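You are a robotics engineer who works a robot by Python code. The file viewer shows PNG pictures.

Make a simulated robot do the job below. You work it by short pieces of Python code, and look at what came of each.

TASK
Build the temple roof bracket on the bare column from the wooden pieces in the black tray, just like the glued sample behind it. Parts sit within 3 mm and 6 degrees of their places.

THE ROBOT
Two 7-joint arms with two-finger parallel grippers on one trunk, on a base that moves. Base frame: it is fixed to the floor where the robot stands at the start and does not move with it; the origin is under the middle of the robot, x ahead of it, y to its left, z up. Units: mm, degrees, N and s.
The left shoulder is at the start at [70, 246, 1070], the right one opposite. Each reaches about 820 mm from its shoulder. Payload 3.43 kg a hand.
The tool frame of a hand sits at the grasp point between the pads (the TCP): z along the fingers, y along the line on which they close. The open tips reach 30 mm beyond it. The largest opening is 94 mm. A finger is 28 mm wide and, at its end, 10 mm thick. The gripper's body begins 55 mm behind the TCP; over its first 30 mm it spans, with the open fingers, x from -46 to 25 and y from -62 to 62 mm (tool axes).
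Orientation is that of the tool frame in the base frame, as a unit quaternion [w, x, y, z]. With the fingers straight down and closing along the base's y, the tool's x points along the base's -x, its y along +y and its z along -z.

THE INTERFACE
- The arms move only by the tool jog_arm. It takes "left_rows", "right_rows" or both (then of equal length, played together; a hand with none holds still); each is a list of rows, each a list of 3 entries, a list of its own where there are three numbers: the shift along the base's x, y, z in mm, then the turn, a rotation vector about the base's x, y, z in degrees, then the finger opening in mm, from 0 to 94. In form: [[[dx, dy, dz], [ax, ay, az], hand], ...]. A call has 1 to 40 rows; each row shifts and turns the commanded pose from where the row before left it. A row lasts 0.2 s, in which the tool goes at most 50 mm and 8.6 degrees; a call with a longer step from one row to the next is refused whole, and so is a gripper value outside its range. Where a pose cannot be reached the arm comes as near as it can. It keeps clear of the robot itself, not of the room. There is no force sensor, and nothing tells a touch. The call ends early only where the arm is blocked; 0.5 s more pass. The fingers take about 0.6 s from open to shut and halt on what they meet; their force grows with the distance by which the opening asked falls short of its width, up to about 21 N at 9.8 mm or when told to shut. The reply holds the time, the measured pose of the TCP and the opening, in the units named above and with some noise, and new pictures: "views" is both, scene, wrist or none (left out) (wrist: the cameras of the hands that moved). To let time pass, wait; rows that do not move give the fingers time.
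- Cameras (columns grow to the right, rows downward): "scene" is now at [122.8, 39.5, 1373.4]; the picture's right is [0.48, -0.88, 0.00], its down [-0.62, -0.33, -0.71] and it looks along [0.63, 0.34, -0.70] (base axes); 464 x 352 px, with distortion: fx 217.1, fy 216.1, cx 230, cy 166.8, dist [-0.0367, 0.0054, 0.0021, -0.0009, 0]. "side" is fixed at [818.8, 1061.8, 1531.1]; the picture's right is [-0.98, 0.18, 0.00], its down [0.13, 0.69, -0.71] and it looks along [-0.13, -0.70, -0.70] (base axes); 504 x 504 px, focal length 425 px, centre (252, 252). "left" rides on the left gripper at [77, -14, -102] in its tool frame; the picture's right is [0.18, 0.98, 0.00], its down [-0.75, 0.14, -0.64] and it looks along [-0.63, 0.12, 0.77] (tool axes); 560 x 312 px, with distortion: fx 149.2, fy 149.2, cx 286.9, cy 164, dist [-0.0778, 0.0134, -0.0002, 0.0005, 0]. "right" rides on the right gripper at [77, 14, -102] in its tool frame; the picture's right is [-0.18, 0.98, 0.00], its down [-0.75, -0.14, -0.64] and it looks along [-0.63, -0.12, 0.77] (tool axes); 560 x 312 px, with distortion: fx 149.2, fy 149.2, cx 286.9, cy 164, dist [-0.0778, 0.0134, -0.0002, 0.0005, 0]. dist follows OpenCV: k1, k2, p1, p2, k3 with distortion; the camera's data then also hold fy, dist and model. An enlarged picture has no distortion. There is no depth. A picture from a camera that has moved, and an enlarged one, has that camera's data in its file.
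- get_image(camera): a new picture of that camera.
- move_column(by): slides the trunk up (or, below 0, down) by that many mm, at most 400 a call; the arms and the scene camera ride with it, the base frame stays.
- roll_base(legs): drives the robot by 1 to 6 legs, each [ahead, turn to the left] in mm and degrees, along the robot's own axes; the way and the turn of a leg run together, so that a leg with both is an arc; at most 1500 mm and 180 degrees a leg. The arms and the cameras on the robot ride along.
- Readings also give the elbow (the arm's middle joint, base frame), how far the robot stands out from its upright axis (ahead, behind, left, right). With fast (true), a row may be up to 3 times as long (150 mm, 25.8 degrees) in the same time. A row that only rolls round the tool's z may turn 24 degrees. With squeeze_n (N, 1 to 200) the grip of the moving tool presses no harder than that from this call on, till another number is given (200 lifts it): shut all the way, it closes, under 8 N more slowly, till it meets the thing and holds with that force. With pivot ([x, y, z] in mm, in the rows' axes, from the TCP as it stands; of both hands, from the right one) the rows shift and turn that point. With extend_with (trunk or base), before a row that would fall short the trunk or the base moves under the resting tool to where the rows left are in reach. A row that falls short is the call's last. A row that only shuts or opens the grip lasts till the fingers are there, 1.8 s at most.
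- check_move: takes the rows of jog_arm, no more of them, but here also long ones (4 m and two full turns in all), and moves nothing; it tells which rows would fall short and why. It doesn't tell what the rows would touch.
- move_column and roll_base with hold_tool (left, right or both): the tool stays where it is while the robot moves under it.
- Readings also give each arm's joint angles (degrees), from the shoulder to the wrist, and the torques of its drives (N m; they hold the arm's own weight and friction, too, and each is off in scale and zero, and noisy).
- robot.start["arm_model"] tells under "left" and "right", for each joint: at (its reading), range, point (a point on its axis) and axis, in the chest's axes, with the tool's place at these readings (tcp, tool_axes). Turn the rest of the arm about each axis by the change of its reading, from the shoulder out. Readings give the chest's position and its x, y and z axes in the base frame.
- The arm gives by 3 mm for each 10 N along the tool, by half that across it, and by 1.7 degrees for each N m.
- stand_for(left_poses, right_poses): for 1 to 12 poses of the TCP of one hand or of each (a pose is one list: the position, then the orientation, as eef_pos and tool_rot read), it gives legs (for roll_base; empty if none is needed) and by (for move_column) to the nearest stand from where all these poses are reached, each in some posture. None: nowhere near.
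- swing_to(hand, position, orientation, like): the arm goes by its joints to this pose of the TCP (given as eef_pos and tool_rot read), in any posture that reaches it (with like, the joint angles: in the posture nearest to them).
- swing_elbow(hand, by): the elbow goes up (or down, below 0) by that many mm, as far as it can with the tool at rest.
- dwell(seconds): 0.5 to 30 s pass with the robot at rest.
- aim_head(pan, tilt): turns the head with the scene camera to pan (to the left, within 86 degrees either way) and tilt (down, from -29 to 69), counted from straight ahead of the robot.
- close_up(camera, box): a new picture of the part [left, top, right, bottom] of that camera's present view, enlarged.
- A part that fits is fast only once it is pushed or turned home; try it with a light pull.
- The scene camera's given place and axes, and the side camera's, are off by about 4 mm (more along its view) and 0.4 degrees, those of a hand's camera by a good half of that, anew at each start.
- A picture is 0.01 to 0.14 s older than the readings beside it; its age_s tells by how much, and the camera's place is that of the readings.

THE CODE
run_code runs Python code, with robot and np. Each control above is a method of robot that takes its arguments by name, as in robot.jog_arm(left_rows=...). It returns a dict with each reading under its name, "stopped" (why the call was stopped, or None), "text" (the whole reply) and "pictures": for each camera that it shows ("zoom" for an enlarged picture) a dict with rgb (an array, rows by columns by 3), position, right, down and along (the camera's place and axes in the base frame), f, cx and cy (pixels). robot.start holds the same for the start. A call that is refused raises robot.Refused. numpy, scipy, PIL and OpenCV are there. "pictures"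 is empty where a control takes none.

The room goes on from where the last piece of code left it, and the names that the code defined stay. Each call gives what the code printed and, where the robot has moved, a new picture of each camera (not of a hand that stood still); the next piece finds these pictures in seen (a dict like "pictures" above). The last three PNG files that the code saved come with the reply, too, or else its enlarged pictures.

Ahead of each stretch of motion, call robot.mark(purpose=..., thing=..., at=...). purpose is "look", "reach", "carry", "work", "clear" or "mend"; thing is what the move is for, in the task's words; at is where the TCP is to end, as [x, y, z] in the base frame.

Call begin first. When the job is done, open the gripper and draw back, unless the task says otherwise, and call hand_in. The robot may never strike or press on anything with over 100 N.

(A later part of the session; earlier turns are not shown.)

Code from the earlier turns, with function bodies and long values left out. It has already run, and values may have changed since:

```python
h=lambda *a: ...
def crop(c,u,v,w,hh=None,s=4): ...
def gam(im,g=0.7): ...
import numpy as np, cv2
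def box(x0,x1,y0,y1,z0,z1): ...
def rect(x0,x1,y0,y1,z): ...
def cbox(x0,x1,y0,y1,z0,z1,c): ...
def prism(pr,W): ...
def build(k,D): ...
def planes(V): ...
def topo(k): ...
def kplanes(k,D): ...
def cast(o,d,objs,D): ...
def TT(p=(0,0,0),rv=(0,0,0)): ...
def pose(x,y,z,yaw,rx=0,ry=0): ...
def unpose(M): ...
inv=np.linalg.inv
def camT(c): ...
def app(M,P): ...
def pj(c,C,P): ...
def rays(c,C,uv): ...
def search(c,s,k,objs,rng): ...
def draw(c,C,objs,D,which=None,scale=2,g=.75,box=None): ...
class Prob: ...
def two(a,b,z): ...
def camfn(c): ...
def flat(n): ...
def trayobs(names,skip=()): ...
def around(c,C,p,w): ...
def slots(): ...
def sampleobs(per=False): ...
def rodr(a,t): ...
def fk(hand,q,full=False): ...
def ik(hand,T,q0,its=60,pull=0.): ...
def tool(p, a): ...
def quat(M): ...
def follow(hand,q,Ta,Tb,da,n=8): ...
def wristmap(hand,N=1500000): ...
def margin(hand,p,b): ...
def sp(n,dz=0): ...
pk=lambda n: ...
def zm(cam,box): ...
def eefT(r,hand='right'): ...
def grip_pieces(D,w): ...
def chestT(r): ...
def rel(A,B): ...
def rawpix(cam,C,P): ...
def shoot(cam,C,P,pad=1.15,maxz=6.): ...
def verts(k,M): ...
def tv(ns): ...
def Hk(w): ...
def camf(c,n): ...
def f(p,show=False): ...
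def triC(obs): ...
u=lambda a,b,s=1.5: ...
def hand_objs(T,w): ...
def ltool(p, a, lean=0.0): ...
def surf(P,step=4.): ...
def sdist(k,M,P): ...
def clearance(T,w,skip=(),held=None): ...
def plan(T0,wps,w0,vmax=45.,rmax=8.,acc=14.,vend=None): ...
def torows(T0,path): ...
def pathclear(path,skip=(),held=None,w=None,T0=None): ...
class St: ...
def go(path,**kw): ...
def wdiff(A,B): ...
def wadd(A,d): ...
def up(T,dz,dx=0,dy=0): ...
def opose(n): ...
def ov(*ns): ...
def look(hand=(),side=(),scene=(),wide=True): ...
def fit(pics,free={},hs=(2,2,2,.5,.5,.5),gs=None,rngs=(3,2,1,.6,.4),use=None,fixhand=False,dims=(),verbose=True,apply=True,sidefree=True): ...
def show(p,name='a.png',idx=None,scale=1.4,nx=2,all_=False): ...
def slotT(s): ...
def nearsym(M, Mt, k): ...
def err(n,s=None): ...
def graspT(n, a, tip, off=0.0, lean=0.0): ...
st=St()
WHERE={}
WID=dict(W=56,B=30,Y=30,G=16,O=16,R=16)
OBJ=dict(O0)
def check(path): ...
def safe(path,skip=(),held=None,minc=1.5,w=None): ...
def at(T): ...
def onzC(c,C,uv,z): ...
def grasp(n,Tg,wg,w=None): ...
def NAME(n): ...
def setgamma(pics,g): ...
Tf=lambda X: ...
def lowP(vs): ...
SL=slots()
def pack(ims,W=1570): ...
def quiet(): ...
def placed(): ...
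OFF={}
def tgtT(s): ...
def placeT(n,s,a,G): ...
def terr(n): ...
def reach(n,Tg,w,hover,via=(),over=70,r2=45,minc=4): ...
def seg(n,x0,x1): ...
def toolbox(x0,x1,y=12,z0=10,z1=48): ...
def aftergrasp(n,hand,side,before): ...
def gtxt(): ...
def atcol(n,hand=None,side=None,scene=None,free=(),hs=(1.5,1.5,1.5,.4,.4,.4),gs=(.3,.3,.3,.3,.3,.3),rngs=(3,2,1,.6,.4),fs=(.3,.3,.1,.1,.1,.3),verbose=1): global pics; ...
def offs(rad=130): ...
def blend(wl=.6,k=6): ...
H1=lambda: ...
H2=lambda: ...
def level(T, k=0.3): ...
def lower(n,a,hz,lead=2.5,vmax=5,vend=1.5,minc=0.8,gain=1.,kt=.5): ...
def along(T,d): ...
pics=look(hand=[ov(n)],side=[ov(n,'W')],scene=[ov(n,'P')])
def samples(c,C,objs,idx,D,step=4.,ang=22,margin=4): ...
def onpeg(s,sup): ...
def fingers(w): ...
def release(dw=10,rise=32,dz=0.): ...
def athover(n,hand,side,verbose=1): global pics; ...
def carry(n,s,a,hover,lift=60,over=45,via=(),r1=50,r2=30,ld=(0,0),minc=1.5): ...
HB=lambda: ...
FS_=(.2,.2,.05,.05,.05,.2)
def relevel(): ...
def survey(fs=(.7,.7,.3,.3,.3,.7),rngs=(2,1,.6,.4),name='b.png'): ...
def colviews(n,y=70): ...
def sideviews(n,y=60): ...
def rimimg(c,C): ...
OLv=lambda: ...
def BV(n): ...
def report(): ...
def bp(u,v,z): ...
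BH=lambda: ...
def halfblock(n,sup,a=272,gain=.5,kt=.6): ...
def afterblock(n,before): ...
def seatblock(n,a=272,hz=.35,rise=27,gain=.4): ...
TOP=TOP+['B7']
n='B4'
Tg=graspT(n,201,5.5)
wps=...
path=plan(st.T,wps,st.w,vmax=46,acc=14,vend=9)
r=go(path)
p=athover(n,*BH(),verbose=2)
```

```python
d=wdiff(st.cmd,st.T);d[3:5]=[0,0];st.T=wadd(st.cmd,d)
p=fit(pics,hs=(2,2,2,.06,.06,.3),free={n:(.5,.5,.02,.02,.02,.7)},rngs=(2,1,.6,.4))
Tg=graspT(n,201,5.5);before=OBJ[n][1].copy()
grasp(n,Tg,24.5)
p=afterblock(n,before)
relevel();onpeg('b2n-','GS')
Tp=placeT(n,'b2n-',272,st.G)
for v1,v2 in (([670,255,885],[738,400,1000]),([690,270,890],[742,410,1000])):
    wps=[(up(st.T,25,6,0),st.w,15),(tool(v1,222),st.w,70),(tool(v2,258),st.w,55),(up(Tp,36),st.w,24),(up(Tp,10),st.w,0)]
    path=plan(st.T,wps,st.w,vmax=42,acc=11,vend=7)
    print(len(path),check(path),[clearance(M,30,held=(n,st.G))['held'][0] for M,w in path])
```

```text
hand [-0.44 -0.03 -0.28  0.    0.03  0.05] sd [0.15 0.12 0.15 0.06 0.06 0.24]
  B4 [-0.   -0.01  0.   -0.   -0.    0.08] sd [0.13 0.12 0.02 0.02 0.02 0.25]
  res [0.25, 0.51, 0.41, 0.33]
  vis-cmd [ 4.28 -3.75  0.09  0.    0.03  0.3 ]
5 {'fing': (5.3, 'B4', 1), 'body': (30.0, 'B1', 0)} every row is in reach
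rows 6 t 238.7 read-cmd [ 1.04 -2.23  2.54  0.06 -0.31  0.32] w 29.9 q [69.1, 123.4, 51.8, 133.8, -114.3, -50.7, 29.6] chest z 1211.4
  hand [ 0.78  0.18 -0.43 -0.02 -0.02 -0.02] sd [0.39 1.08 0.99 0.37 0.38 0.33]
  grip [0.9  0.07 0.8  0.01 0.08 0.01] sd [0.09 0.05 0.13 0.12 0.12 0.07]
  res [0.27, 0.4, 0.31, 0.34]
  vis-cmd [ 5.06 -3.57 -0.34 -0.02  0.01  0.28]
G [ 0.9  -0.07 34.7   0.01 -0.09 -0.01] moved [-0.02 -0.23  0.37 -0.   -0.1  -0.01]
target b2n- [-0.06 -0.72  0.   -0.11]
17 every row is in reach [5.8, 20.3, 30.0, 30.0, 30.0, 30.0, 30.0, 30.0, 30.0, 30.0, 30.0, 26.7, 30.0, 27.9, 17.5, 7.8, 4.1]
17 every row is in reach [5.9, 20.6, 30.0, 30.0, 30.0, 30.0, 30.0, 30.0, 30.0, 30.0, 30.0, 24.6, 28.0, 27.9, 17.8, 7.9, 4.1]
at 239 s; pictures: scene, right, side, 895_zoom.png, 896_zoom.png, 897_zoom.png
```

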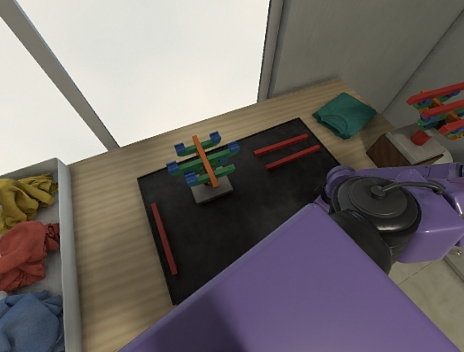

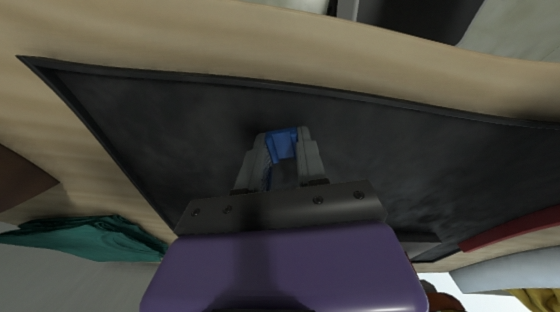

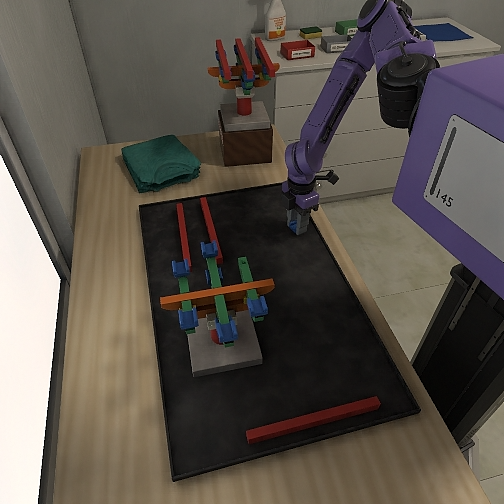

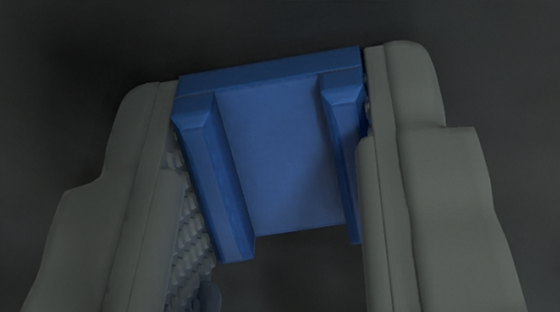

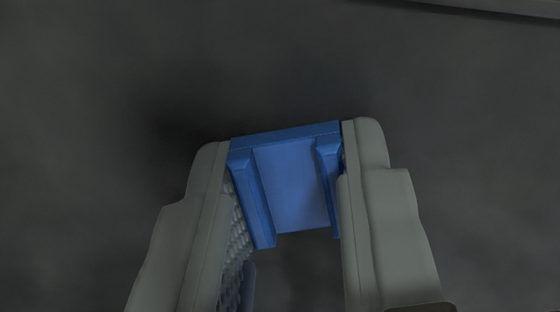

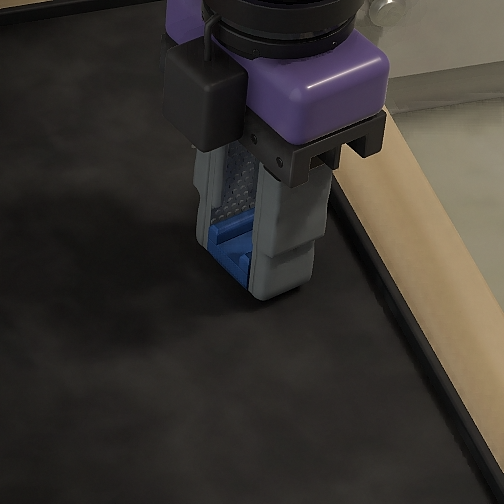

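```python
EXP=np.array([4.0,-2.2,-.2,0.05,-.1,0.05])
carry(n,'b2n-',272,10,lift=25,over=36,via=[(tool([670,255,885],222),70),(tool([734,400,1002],258),55)],r1=15,r2=24,ld=(6,0),minc=2.)
relevel()
p=atcol(n,*BV(n),free=TOP,hs=(2.5,2.5,2.5,.5,.5,.5),rngs=(4,3,2,1,.6,.4),fs=(.2,.2,.1,.2,.05,.2))
show(p,idx=[1,2,3,5],scale=1.2)
```

```text
17 {'fing': (10.5, 'tray', 0), 'body': (30.0, 'B1', 0), 'held': (4.0, 'GS', 16)} every row is in reach
rows 17 t 242.5 read-cmd [ 1.87 -0.48  2.76  0.06 -0.22  0.3 ] w 29.8 q [77.5, 71.1, 95.7, 129.2, -63.2, -106.6, 14.8] chest z 1205.8
  hand [ 1.32 -0.61  0.6  -0.07 -0.01  0.06] sd [0.04 0.08 0.08 0.05 0.04 0.03]
  GM1 [-0.26  0.02  0.01 -0.   -0.01  0.01] sd [0.06 0.11 0.07 0.12 0.05 0.09]
  GL [ 0.   -0.1   0.01 -0.09  0.01  0.01] sd [0.03 0.08 0.06 0.07 0.05 0.03]
  GS [-0.16  0.07  0.08 -0.15 -0.01 -0.07] sd [0.03 0.07 0.05 0.1  0.05 0.04]
  OL [-0.01  0.03 -0.07 -0.09  0.01 -0.03] sd [0.05 0.05 0.05 0.11 0.03 0.03]
  B1 [-0.08 -0.02 -0.08 -0.08  0.02  0.05] sd [0.04 0.07 0.06 0.15 0.05 0.12]
  B2 [-0.1  -0.1  -0.01 -0.02  0.01  0.03] sd [0.06 0.09 0.06 0.18 0.05 0.16]
  B3 [ 0.03 -0.07  0.01  0.02  0.   -0.01] sd [0.06 0.11 0.09 0.19 0.05 0.17]
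  grip [-0.11  0.05 -0.3  -0.08 -0.08 -0.04] sd [0.06 0.05 0.07 0.15 0.12 0.08]
  B6 [ 0.1  -0.1   0.02  0.01  0.   -0.  ] sd [0.06 0.1  0.1  0.19 0.05 0.17]
  B7 [ 0.1   0.05 -0.05 -0.04  0.01 -0.01] sd [0.04 0.08 0.08 0.18 0.05 0.14]
  scene [ 0.43 -0.55 -0.12 -0.02 -0.04  0.  ] sd [0.54 0.48 0.49 0.04 0.04 0.03]
  res [0.27, 0.36, 0.33, 0.24, 0.19, 0.25]
  vis-cmd [ 5.32 -2.81  0.4  -0.02 -0.11  0.11]
G [ 0.79 -0.12 35.   -0.06 -0.    0.03] 
TO TARGET [ 1.34 -0.59 10.31 -0.15  0.09  0.02]
   GL   g2    [ 0.07 -0.05  0.01 -0.08  0.01 -0.09]
   GS   g2n   [-0.1  -0.64  0.08 -0.15 -0.   -0.17]
   GM1  g2f   [ 0.09 -0.09  0.01 -0.01 -0.01  0.22]
   OL   o2    [-0.18 -0.05 -0.07 -0.09  0.01  0.2 ]
   B6   b2c+  [ 0.67 -0.04  0.02  0.01  0.    0.18]
   B1   b2c-  [ 0.2   0.21 -0.08 -0.08  0.02 -0.04]
   B2   b2f-  [ 0.51 -0.55 -0.01 -0.02  0.01  0.41]
   B3   b2f+  [-0.13 -0.54  0.01  0.02  0.   -0.04]
   B7   b2n+  [ 0.14  0.04 -0.05 -0.04  0.01 -0.12]
at 242 s; pictures: scene, right, side, a.png
```

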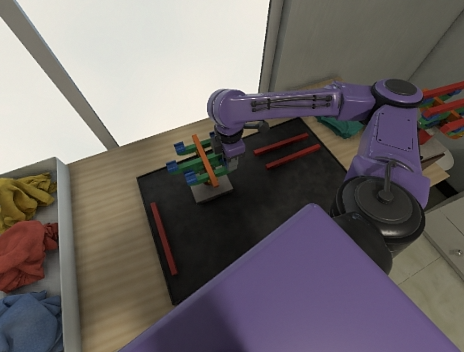

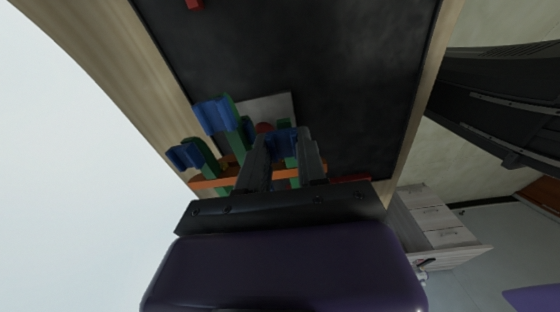

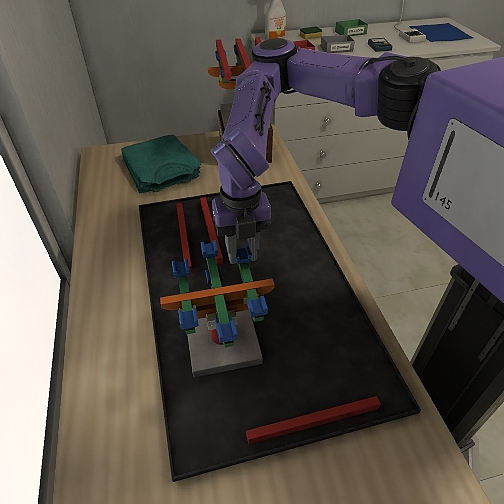

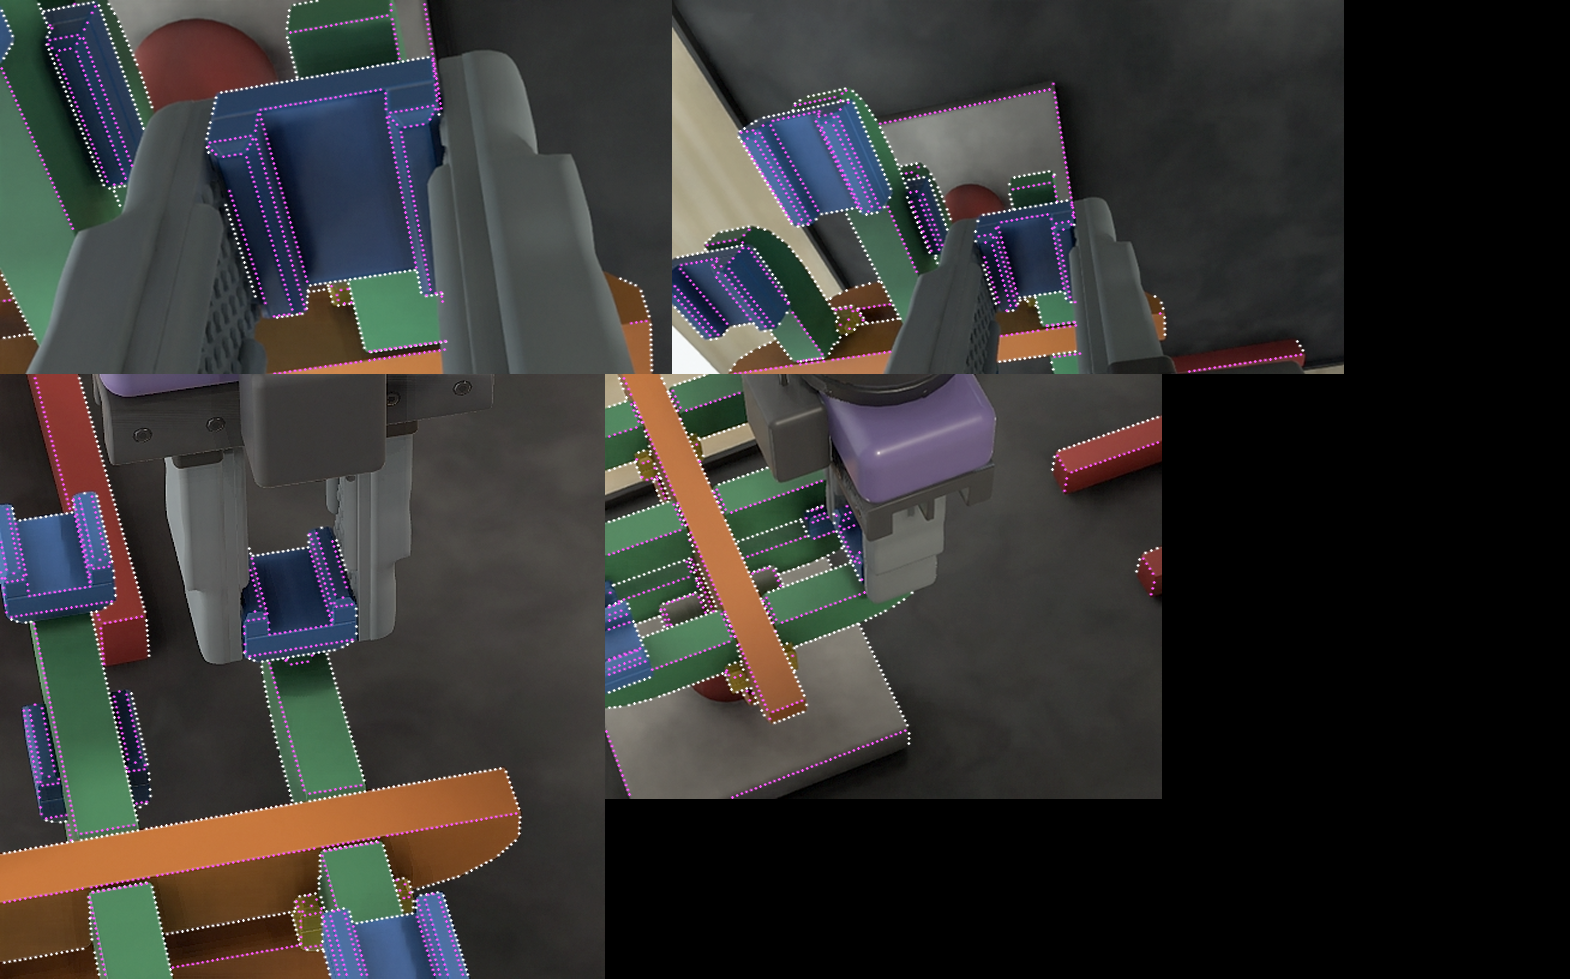

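```python
p=halfblock(n,'GS',gain=.62,kt=.3)
show(p,idx=[2,3],scale=1.2)
```

```text
target b2n- [-0.28 -0.64  0.   -0.17]
[ 1.56 -0.67 10.31 -0.15  0.09  0.08]
{'fing': (8.0, 'GS', 3), 'body': (30.0, 'B1', 0), 'held': (-2.9, 'GS', 3)}
rows 4 t 243.5 read-cmd [ 1.87 -2.24  3.06  0.02 -0.19  0.35] w 29.8 q [76.7, 71.1, 95.1, 129.2, -64.9, -105.3, 14.4] chest z 1205.8
G [ 0.79 -0.12 35.   -0.07  0.    0.04] 
TO TARGET [ 0.52 -0.51  2.39 -0.19  0.11  0.05]
   GL   g2    [ 0.04 -0.07 -0.01 -0.11  0.08 -0.1 ]
   GS   g2n   [-0.05 -0.73  0.03 -0.21 -0.    0.18]
   GM1  g2f   [ 0.12 -0.08  0.01 -0.01 -0.16  0.23]
   OL   o2    [-0.18 -0.07 -0.07 -0.15  0.01  0.21]
   B6   b2c+  [ 0.66 -0.07  0.02 -0.02  0.09  0.18]
   B1   b2c-  [ 0.09  0.25 -0.04 -0.1   0.45 -0.03]
   B2   b2f-  [ 0.42 -0.58 -0.01 -0.07  0.21  0.43]
   B3   b2f+  [-0.13 -0.55  0.01  0.01  0.02 -0.06]
   B7   b2n+  [-0.22 -0.01 -0.08 -0.03  0.17  0.1 ]
at 243 s; pictures: scene, right, side, a.png
```

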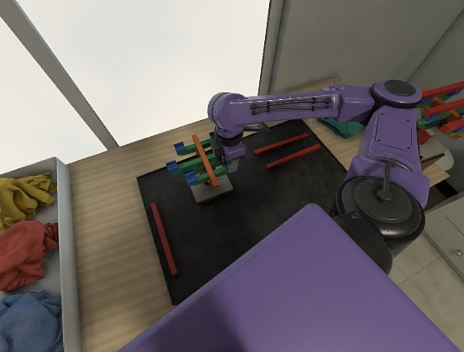

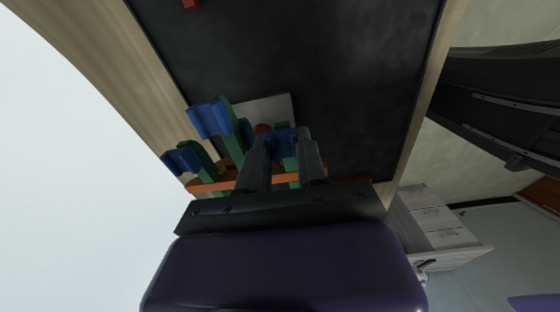

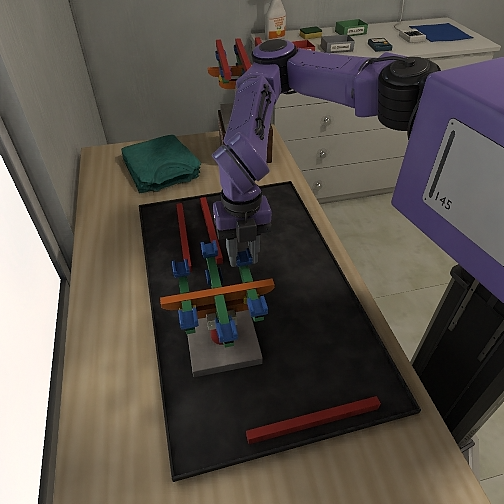

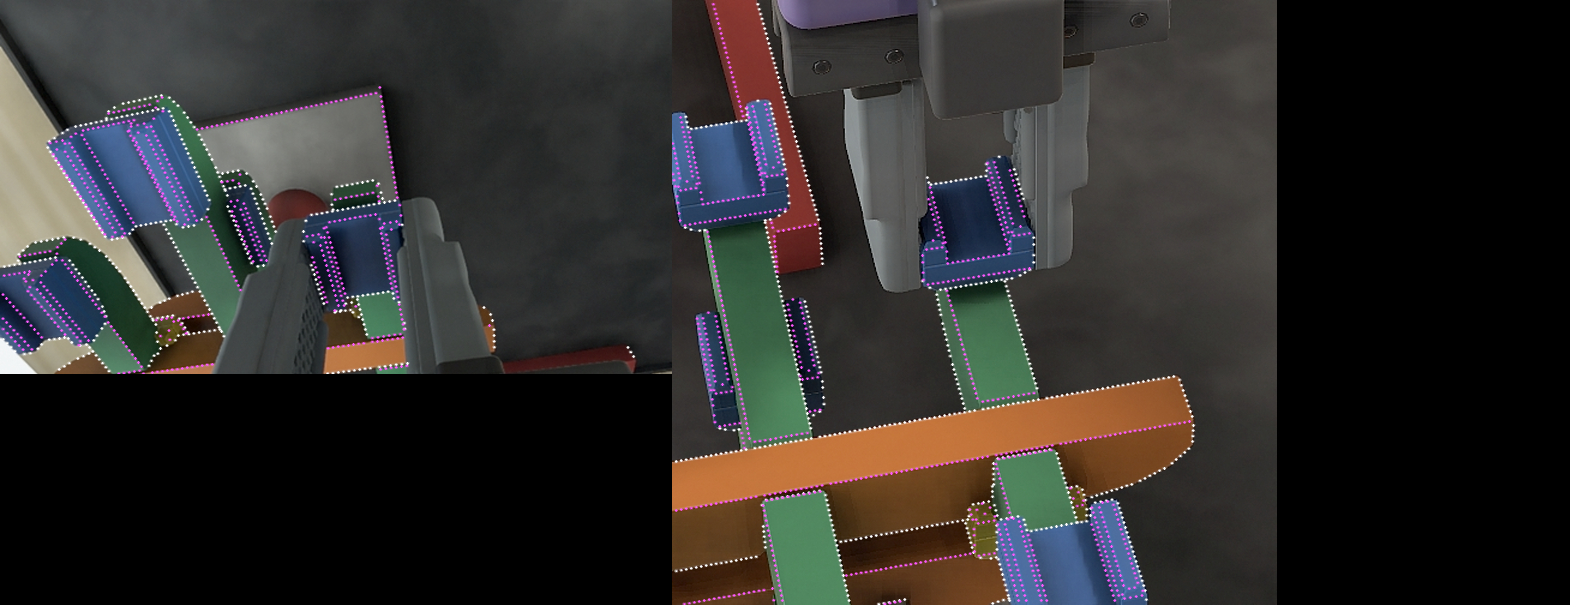

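```python
OFF['b2n-']=(0,-.2,0,.1)
p=seatblock(n,hz=.25,gain=.5)
show(p,idx=[2,3],scale=1.2)
```

```text
{'fing': (6.7, 'GS', 1), 'body': (30.0, 'B1', 0), 'held': (-1.8, 'GS', 0)}
rows 3 t 244.3 read-cmd [ 1.91 -1.78  2.1  -0.02 -0.17  0.24] w 29.8 q [76.5, 71.1, 94.9, 129.1, -65.3, -104.9, 14.2] chest z 1205.8
G [ 0.8  -0.11 34.99 -0.08  0.    0.05] 
TO TARGET [ 0.09 -1.1   0.32 -0.23  0.12 -0.21]
   GL   g2    [ 0.04 -0.08  0.01 -0.11  0.07 -0.1 ]
   GS   g2n   [-0.04 -0.76  0.03 -0.13 -0.03  0.18]
   GM1  g2f   [ 0.12 -0.08  0.04  0.   -0.18  0.22]
   OL   o2    [-0.19 -0.08 -0.05 -0.13 -0.01  0.23]
   B6   b2c+  [ 0.65 -0.08  0.01 -0.01  0.08  0.17]
   B1   b2c-  [ 0.1   0.27 -0.02 -0.11  0.43 -0.08]
   B2   b2f-  [ 0.43 -0.57  0.   -0.03  0.2   0.46]
   B3   b2f+  [-0.14 -0.58  0.01  0.03  0.02 -0.07]
   B7   b2n+  [-0.26 -0.13 -0.02 -0.01  0.24  0.22]
NOT RELEASED [ 0.09 -1.1   0.32 -0.23  0.12 -0.21] 0.1334281575559284
at 244 s; pictures: scene, side, a.png
```

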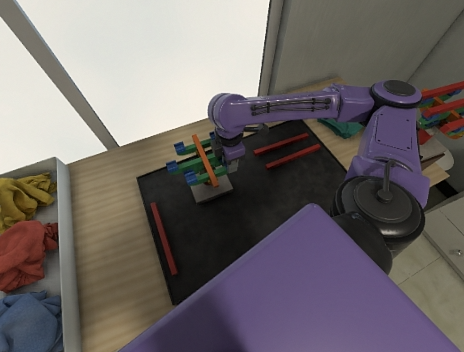

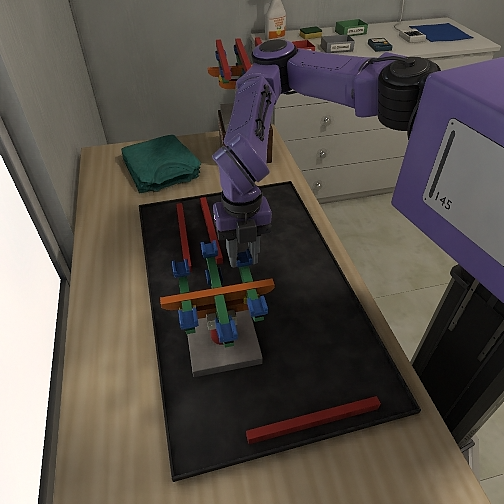

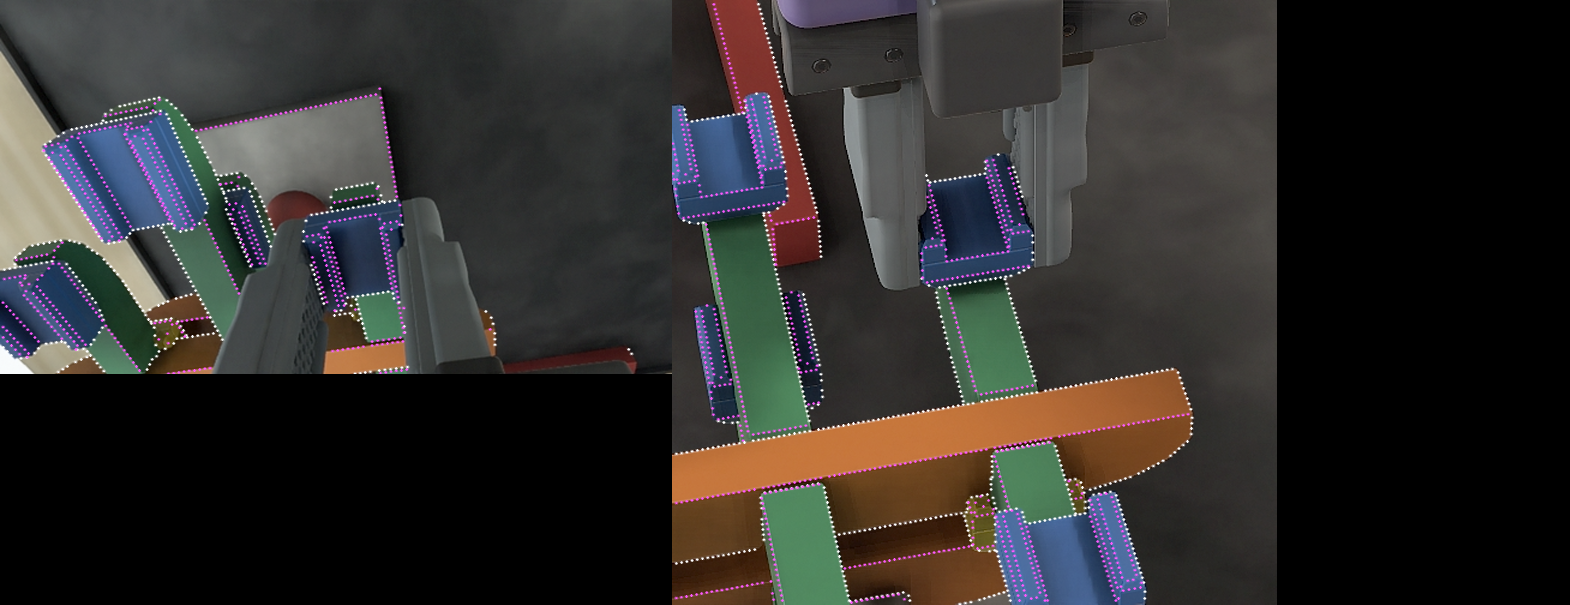

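```python
relevel()
release(10,27,dz=0)
relevel()
p=atcol(n,*BV(n),free=TOP+[n],fs=(.4,.4,.4,.4,.4,.6),verbose=0)
show(p,idx=[2,4],scale=1.3)
relevel();TOP=TOP+['B4']
```

```text
{'fing': (4.8, 'B4', 1), 'body': (30.0, 'B1', 0)}
rows 5 t 245.9 read-cmd [ 1.71 -1.28  1.6  -0.02 -0.17  0.08] w 39.9 q [80.6, 71.4, 95.6, 129.9, -59.6, -108.7, 16.2] chest z 1205.8
   GL   g2    [ 0.05 -0.09 -0.03 -0.09  0.02 -0.09]
   GS   g2n   [-0.05 -0.75  0.05  0.03 -0.02  0.2 ]
   GM1  g2f   [ 0.16 -0.08  0.14  0.01 -0.32  0.22]
   OL   o2    [-0.17 -0.07 -0.03 -0.03  0.02  0.2 ]
   B6   b2c+  [ 0.63 -0.09  0.05 -0.03  0.15  0.15]
   B1   b2c-  [ 0.1   0.25 -0.03 -0.15  0.35  0.05]
   B2   b2f-  [ 0.41 -0.53  0.02 -0.05  0.15  0.46]
   B3   b2f+  [-0.16 -0.66  0.06  0.05  0.04 -0.1 ]
   B7   b2n+  [-0.31 -0.25  0.05 -0.09  0.3   0.32]
   B4   b2n-  [ 0.18 -1.28 -0.02  0.23  0.08 -0.07]
at 246 s; pictures: scene, right, side, a.png
```

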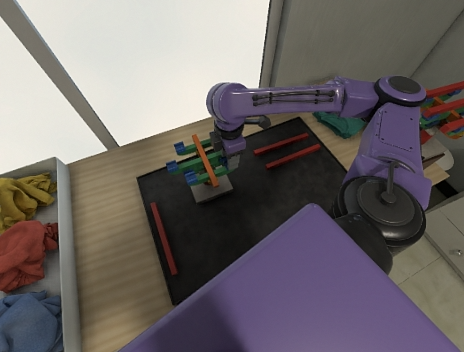

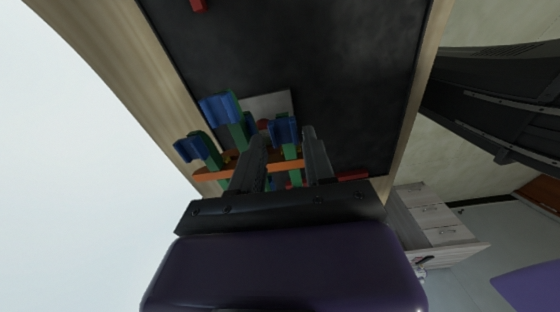

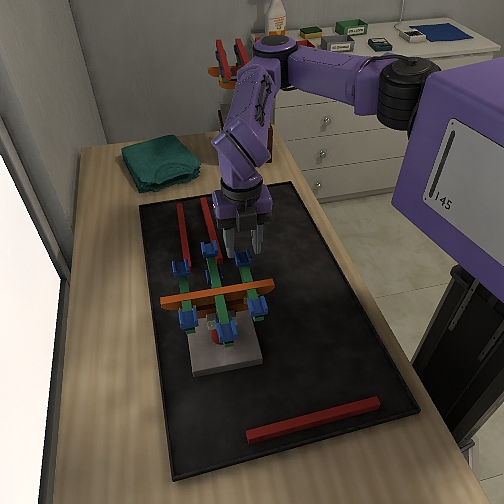

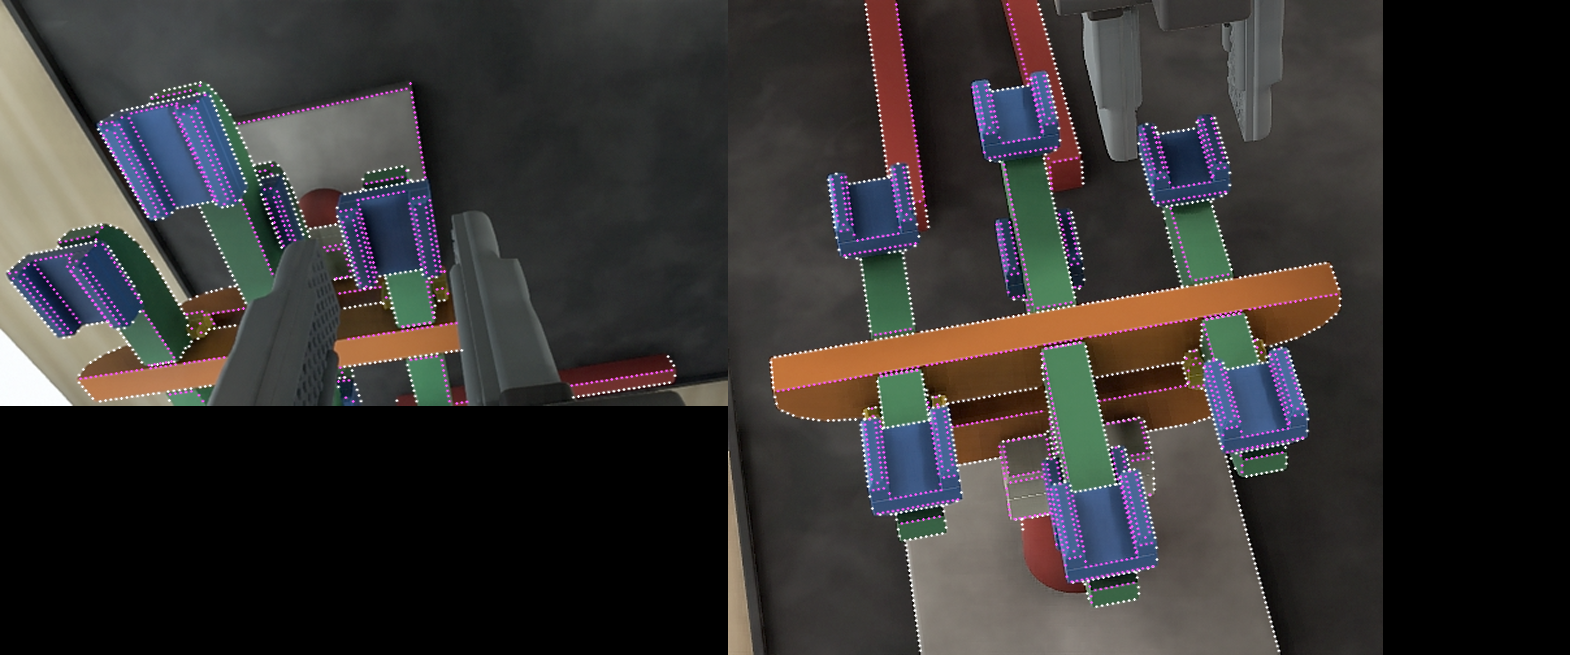

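```python
n='R2'
Tg=graspT(n,273,7)
wps=[(up(st.T,14,2,-35),28,22),(tool([755,320,965],273),28,80),(up(Tg,80),28,50),(up(Tg,23),28,0)]
path=plan(st.T,wps,st.w,vmax=46,acc=14,vend=9)
print([clearance(M,w)['fing'][0] for M,w in path])
safe(path,minc=5)
robot.mark(purpose='reach',thing=NAME(n),at=at(Tg))
go(path)
RH=lambda z=0:([toolbox(-110,25,45,15+z,45+z),toolbox(40,140,15,15+z,42+z)],[ov(n)])
p=athover(n,*RH(23),verbose=2)
print(unpose(OBJ[n][1]))
show(p,scale=1.3)
```

```text
[12.8, 19.2, 26.1, 26.8, 30.0, 30.0, 30.0, 30.0, 30.0, 30.0, 25.1, 12.7, 8.1]
13 {'fing': (8.1, 'R2', 12), 'body': (30.0, 'B1', 0)} every row is in reach
rows 13 t 249.0 read-cmd [ 3.03 -0.3   1.79  0.28 -0.28  0.06] w 28.1 q [73.7, 93.9, 72.8, 99.7, -76.8, -66.4, -53.5] chest z 1210.8
  hand [-0.52  1.92 -1.43 -0.28 -0.97 -0.23] sd [0.14 0.24 0.49 0.13 0.26 0.07]
  R2 [-0.09  0.35 -0.    0.01  0.   -0.13] sd [0.06 0.24 0.02 0.02 0.02 0.04]
  v 0 right R1:173/0.15 R2:142/0.18
  v 1 right R1:125/0.33 R2:108/0.11
  v 2 right R1:165/0.28 R2:153/0.19
  v 3 side GL:44/0.15 GS:22/0.17 R1:199/0.18 R2:138/0.30 B1:218/0.37 B2:152/0.29 B4:236/0.30 B5:27/0.46
  vis-cmd [ 4.46 -1.57 -1.6  -0.33 -1.11 -0.21]
[771.353 200.666 763.338  93.315   0.001  -0.005]
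at 249 s; pictures: scene, right, side, a.png
```

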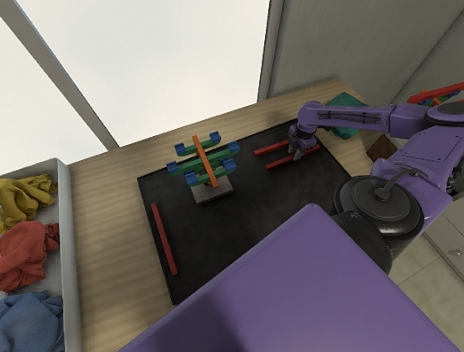

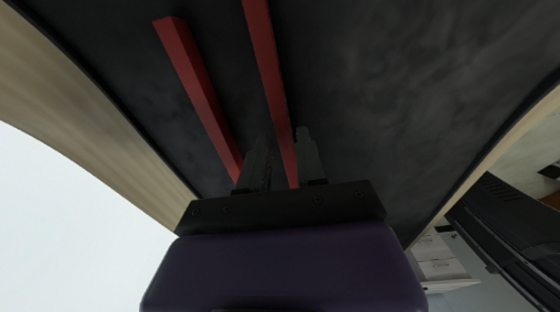

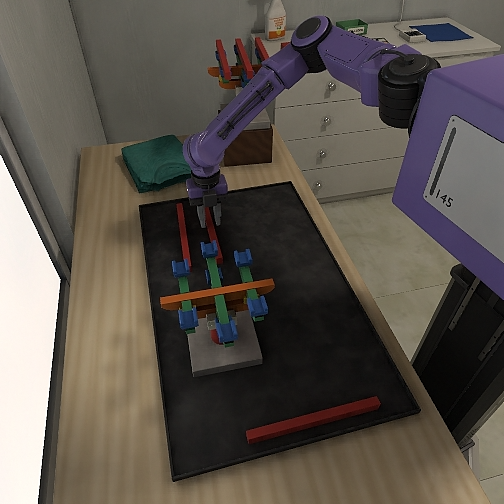

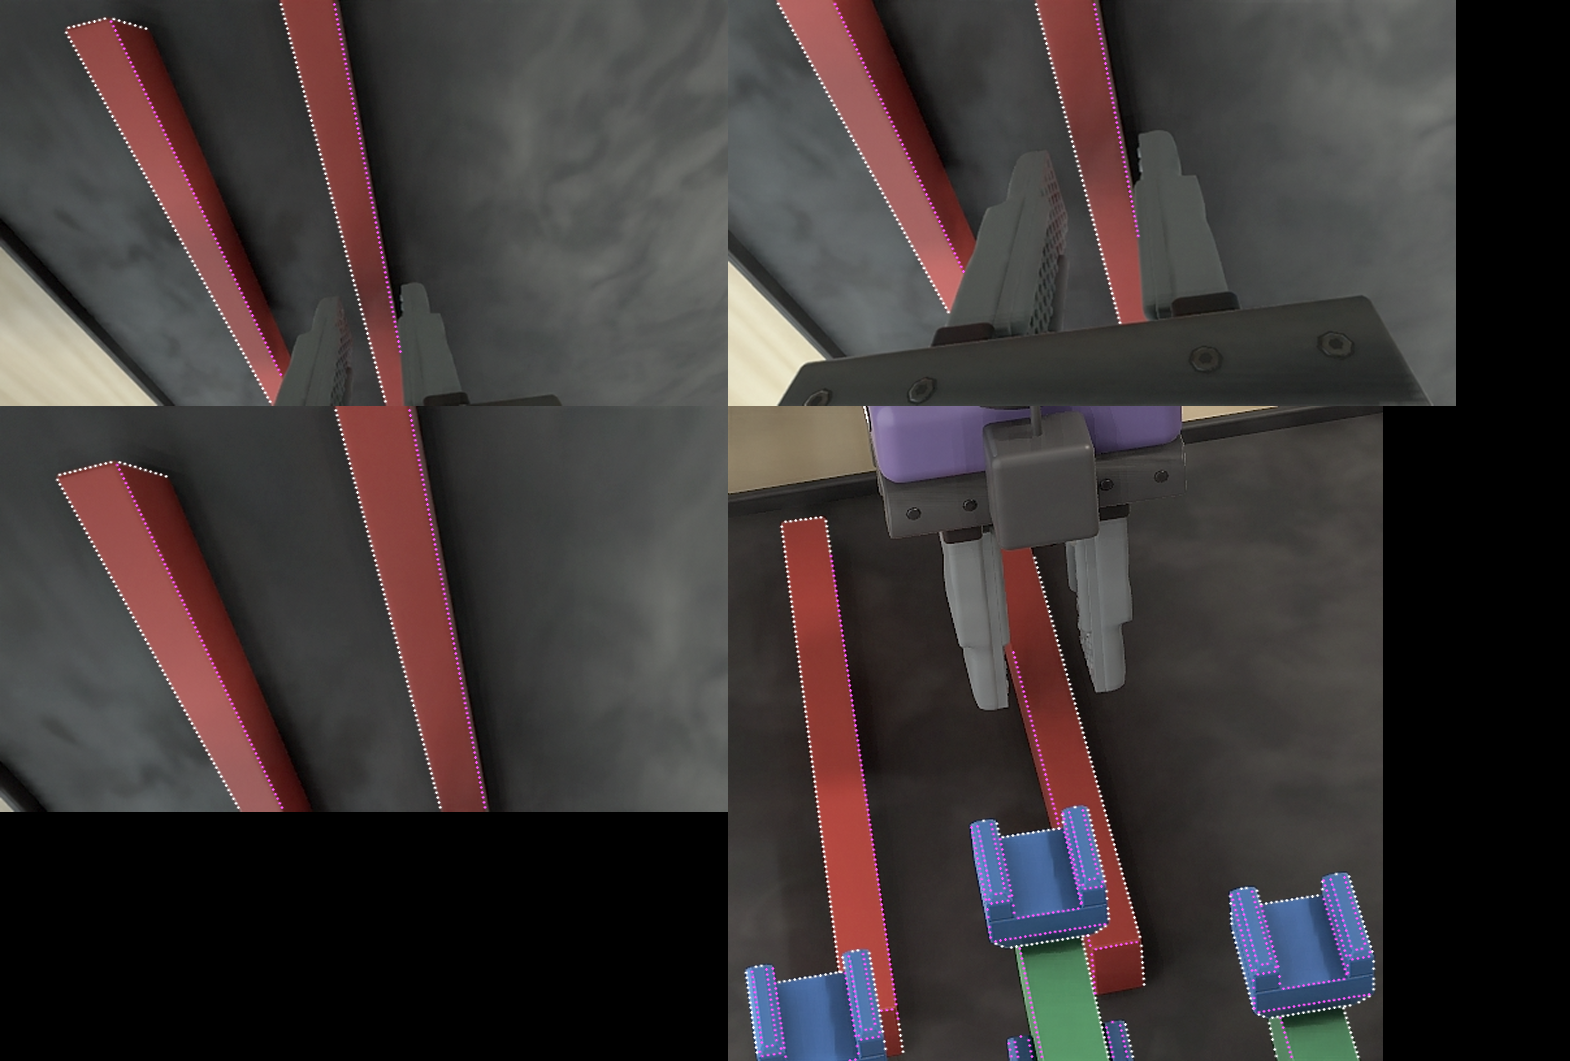

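```python
def tiltfit(n,t=(0,-.15)):
    d=wdiff(st.cmd,st.T);d[3:5]=t;st.T=wadd(st.cmd,d)
    return fit(pics,hs=(2,2,1.5,.12,.1,.3),free={n:(.5,.5,.02,.02,.02,.5)},rngs=(3,2,1,.6,.4))
p=tiltfit(n)
Tg=graspT(n,273,7);before=OBJ[n][1].copy()
grasp(n,Tg,9)
def afterbeam(n,before):
    assert WID[n[0]]-2.5<st.wr<WID[n[0]]+1.2,st.wr
    pics=look(*RH(0))
    p=fit(pics,hs=(1.2,1.2,1.2,.25,.2,.4),gs=(.8,.6,1.2,.2,.4,.4),rngs=(3,2,1,.6,.4));print('G',gtxt(),'moved',wdiff(before,opose(n)).round(2))
    assert np.abs(wdiff(before,opose(n))).max()<2.5
    return p
p=afterbeam(n,before)
show(p,idx=[0,3],scale=1.3)
def onblocks(s,m1,m2):
    e1,e2=err(m1),err(m2);L=SL[WHERE[m1]][2]-SL[WHERE[m2]][2]
    OFF[s]=((e1[0]+e2[0])/2,0,0,-np.degrees((e1[0]-e2[0])/L));print('target',s,np.round(OFF[s],2))
onblocks('rc','B6','B1')
Tp=placeT(n,'rc',272,st.G);print(at(Tp))
for lift,ld,r1 in ((205,(3,10),110),):
    wps=[(up(st.T,lift+30,*ld),st.w,r1),(up(Tp,38),st.w,26),(up(Tp,12),st.w,0)]
    path=plan(st.T,wps,st.w,vmax=42,acc=11,vend=7)
    print(len(path),check(path))
    for M,w in path: print(at(M),clearance(M,16,held=(n,st.G))['held'])
```

```text
hand [ 0.38 -0.26  1.54 -0.14 -0.09  0.11] sd [0.1  0.17 0.24 0.09 0.1  0.05]
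  R2 [ 0.07  0.01 -0.    0.    0.    0.06] sd [0.05 0.22 0.02 0.02 0.02 0.04]
  res [0.21, 0.27, 0.3, 0.26]
  vis-cmd [ 4.84 -1.83 -0.06 -0.14 -0.24 -0.1 ]
5 {'fing': (6.0, 'R2', 0), 'body': (30.0, 'B1', 0)} every row is in reach
rows 6 t 250.8 read-cmd [ 1.71 -2.1   1.4   0.1  -0.16  0.09] w 15.3 q [72.4, 91.4, 70.4, 96.7, -77.5, -61.9, -55.4] chest z 1210.8
  hand [-2.03 -0.2   0.01 -0.14 -0.7  -0.19] sd [0.15 0.2  0.31 0.12 0.15 0.09]
  grip [-0.89 -0.59 -2.22  0.01 -0.57  0.13] sd [0.55 0.13 0.44 0.19 0.24 0.06]
  res [0.13, 0.28, 0.18, 0.27]
  vis-cmd [ 2.81 -2.03 -0.05 -0.28 -0.95 -0.3 ]
G [ 0.89 -0.59 39.22 -0.01 -0.58 -0.13] moved [-0.91 -1.16 -2.2   0.43 -0.66 -0.06]
target rc [ 0.37  0.    0.   -0.15]
[787.7, 553.0, 982.6]
18 every row is in reach
[769.5, 200.7, 806.6] (3.1, 'tray')
[769.7, 201.5, 823.7] (20.2, 'tray')
[770.0, 202.7, 851.8] (30.0, 'B1')
[770.5, 204.3, 890.4] (30.0, 'B1')
[771.1, 206.2, 932.3] (30.0, 'B1')
[771.9, 214.7, 973.1] (30.0, 'B1')
[773.3, 237.8, 1007.6] (30.0, 'B1')
[775.2, 274.6, 1026.5] (30.0, 'B1')
[777.1, 316.1, 1030.7] (30.0, 'B1')
[779.0, 357.9, 1029.0] (30.0, 'B1')
[780.8, 399.7, 1027.2] (30.0, 'B1')
[782.7, 441.5, 1025.4] (30.0, 'B1')
[784.4, 480.3, 1023.7] (30.0, 'B1')
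[785.9, 512.1, 1022.3] (30.0, 'B1')
[787.0, 536.9, 1020.2] (29.6, 'B1')
[787.6, 550.6, 1009.3] (18.8, 'B1')
[787.7, 552.9, 998.7] (8.1, 'B1')
[787.7, 553.0, 994.6] (4.8, 'B1')
at 251 s; pictures: scene, right, side, a.png
```

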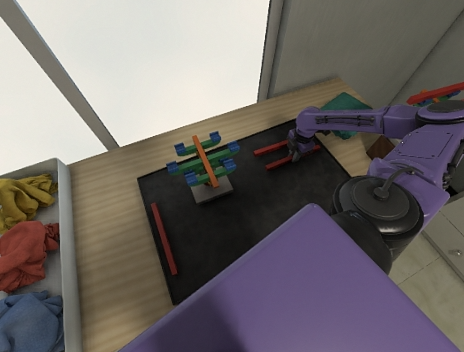

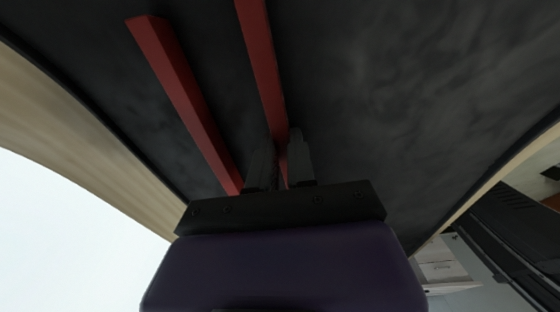

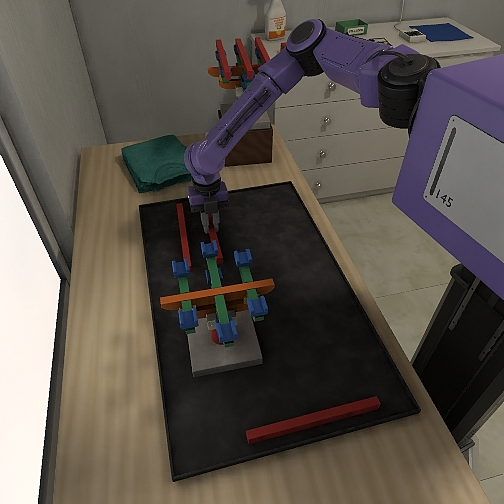

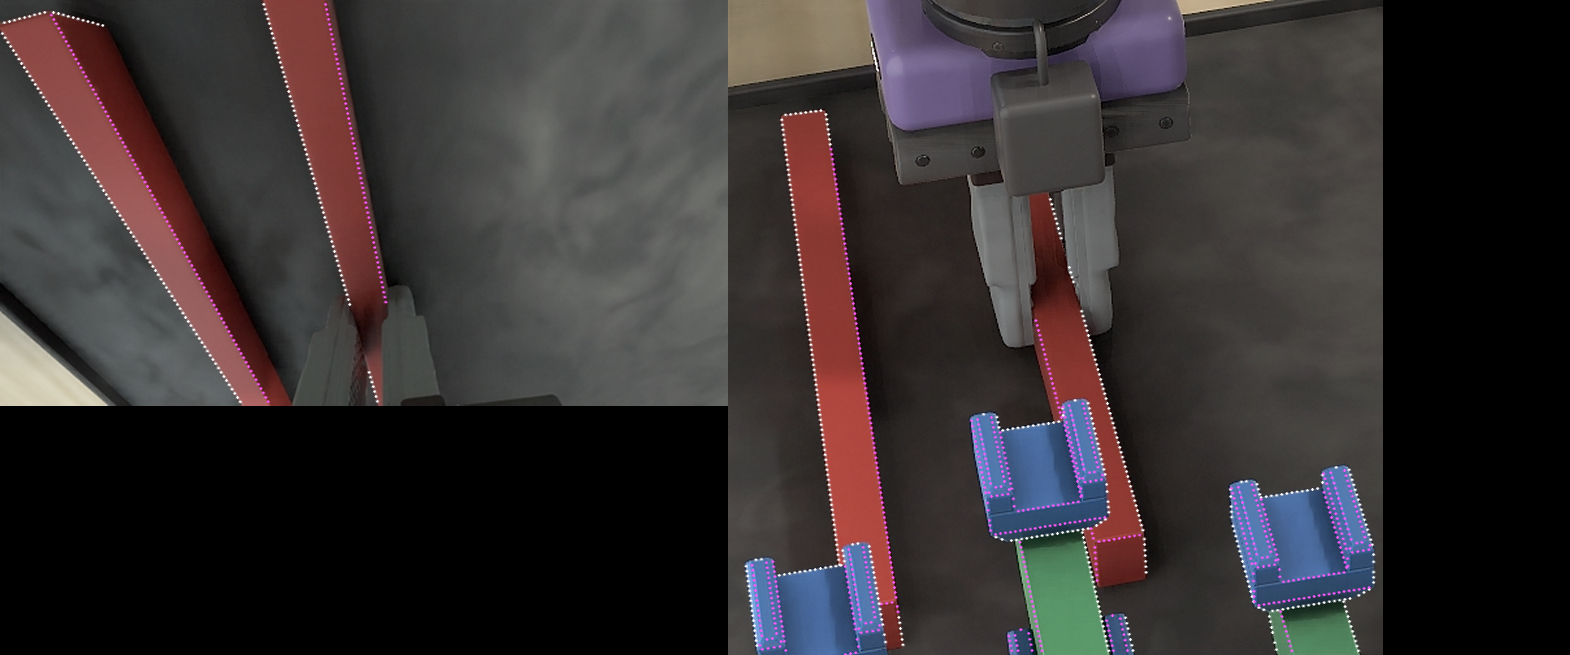

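```python
st.G=inv(Tg)@before@TT((0,-.1,-.4),(0,0,0));print(gtxt())
st.T=wadd(st.cmd,np.array([4.0,-2.0,-.2,0,-.15,0]))
EXP=np.array([4.2,-2.2,-.2,0.05,-.1,0.05])
carry(n,'rc',272,13,lift=232,over=38,r1=110,r2=26,ld=(3,10),minc=2.5)
def RV(n):
    P=ov(n);c=opose(n)[:3,3];E=lambda s:np.r_[P[(P[:,1]-c[1])*s>0],c+[[40,s*40,-25],[-40,s*40,-25],[40,s*125,-25],[-40,s*125,-25]]]
    return ([toolbox(-110,25,70,15,62),toolbox(30,110,22,14,56)],[E(1),E(-1)],[E(1),E(-1)])
relevel()
p=atcol(n,*RV(n),free=TOP,hs=(2.5,2.5,2.5,.5,.5,.5),gs=(1.5,.4,1.5,.3,.6,.3),rngs=(4,3,2,1,.6,.4),fs=FS_)
show(p,idx=[0,2,3,4,5,6],scale=1.15)
```

```text
[-0.   -0.1  37.4  -0.   -0.01 -0.  ]
18 {'fing': (12.9, 'tray', 0), 'body': (30.0, 'B1', 0), 'held': (5.3, 'tray', 0)} every row is in reach
rows 18 t 254.9 read-cmd [ 0.88 -1.4   1.36  0.14 -0.18  0.01] w 15.3 q [82.2, 55.1, 94.2, 113.1, -60.0, -109.0, 15.9] chest z 1213.8
  hand [-0.02 -1.84  0.57  0.05 -0.2   0.06] sd [0.06 0.07 0.06 0.04 0.04 0.02]
  GM1 [-0.13 -0.05  0.    0.   -0.01 -0.  ] sd [0.04 0.07 0.04 0.05 0.05 0.05]
  GL [-0.05  0.11 -0.01 -0.01 -0.   -0.04] sd [0.04 0.07 0.04 0.04 0.05 0.03]
  GS [-0.03 -0.02  0.    0.01 -0.    0.04] sd [0.03 0.05 0.04 0.04 0.05 0.04]
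  OL [ 0.03 -0.05 -0.08 -0.    0.02  0.07] sd [0.08 0.04 0.03 0.05 0.03 0.03]
  grip [ 0.77 -0.08  0.77 -0.15  0.25 -0.14] sd [0.1  0.04 0.11 0.09 0.07 0.03]
  B1 [ 0.15  0.    0.02 -0.   -0.    0.03] sd [0.06 0.11 0.05 0.05 0.05 0.17]
  B2 [ 0.05  0.02  0.01  0.    0.02 -0.06] sd [0.04 0.06 0.04 0.05 0.05 0.12]
  B3 [-0.04  0.07  0.04 -0.    0.   -0.01] sd [0.04 0.05 0.04 0.05 0.05 0.14]
  B4 [ 0.03 -0.05 -0.03  0.    0.02  0.05] sd [0.03 0.05 0.04 0.05 0.05 0.12]
  B6 [-0.04  0.03  0.02 -0.   -0.    0.02] sd [0.04 0.06 0.05 0.05 0.05 0.13]
  B7 [ 0.06 -0.    0.01 -0.    0.01 -0.02] sd [0.03 0.05 0.04 0.05 0.05 0.12]
  scene [ 0.01 -0.8  -0.8  -0.06  0.01 -0.  ] sd [0.52 0.4  0.3  0.03 0.04 0.02]
  res [0.25, 0.24, 0.27, 0.25, 0.21, 0.32, 0.29]
  vis-cmd [ 4.18 -4.04  0.37  0.1  -0.3   0.11]
G [-0.77 -0.18 36.63  0.15  0.24  0.14] 
TO TARGET [ 0.12 -1.03 14.34 -0.19 -0.35 -0.08]
   GL   g2    [ 0.01  0.02 -0.01 -0.01 -0.   -0.13]
   GS   g2n   [-0.08 -0.77  0.    0.01 -0.    0.24]
   GM1  g2f   [ 0.03 -0.12  0.    0.   -0.01  0.22]
   OL   o2    [-0.14 -0.12 -0.08 -0.    0.02  0.26]
   B6   b2c+  [ 0.59 -0.05  0.02 -0.   -0.    0.17]
   B1   b2c-  [ 0.26  0.25  0.02 -0.   -0.    0.08]
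   B2   b2f-  [ 0.46 -0.51  0.01  0.    0.02  0.4 ]
   B3   b2f+  [-0.19 -0.59  0.04 -0.    0.   -0.11]
   B7   b2n+  [-0.25 -0.26  0.01 -0.    0.01  0.3 ]
   B4   b2n-  [ 0.21 -1.33 -0.03  0.    0.02 -0.02]
at 255 s; pictures: scene, right, side, a.png
```

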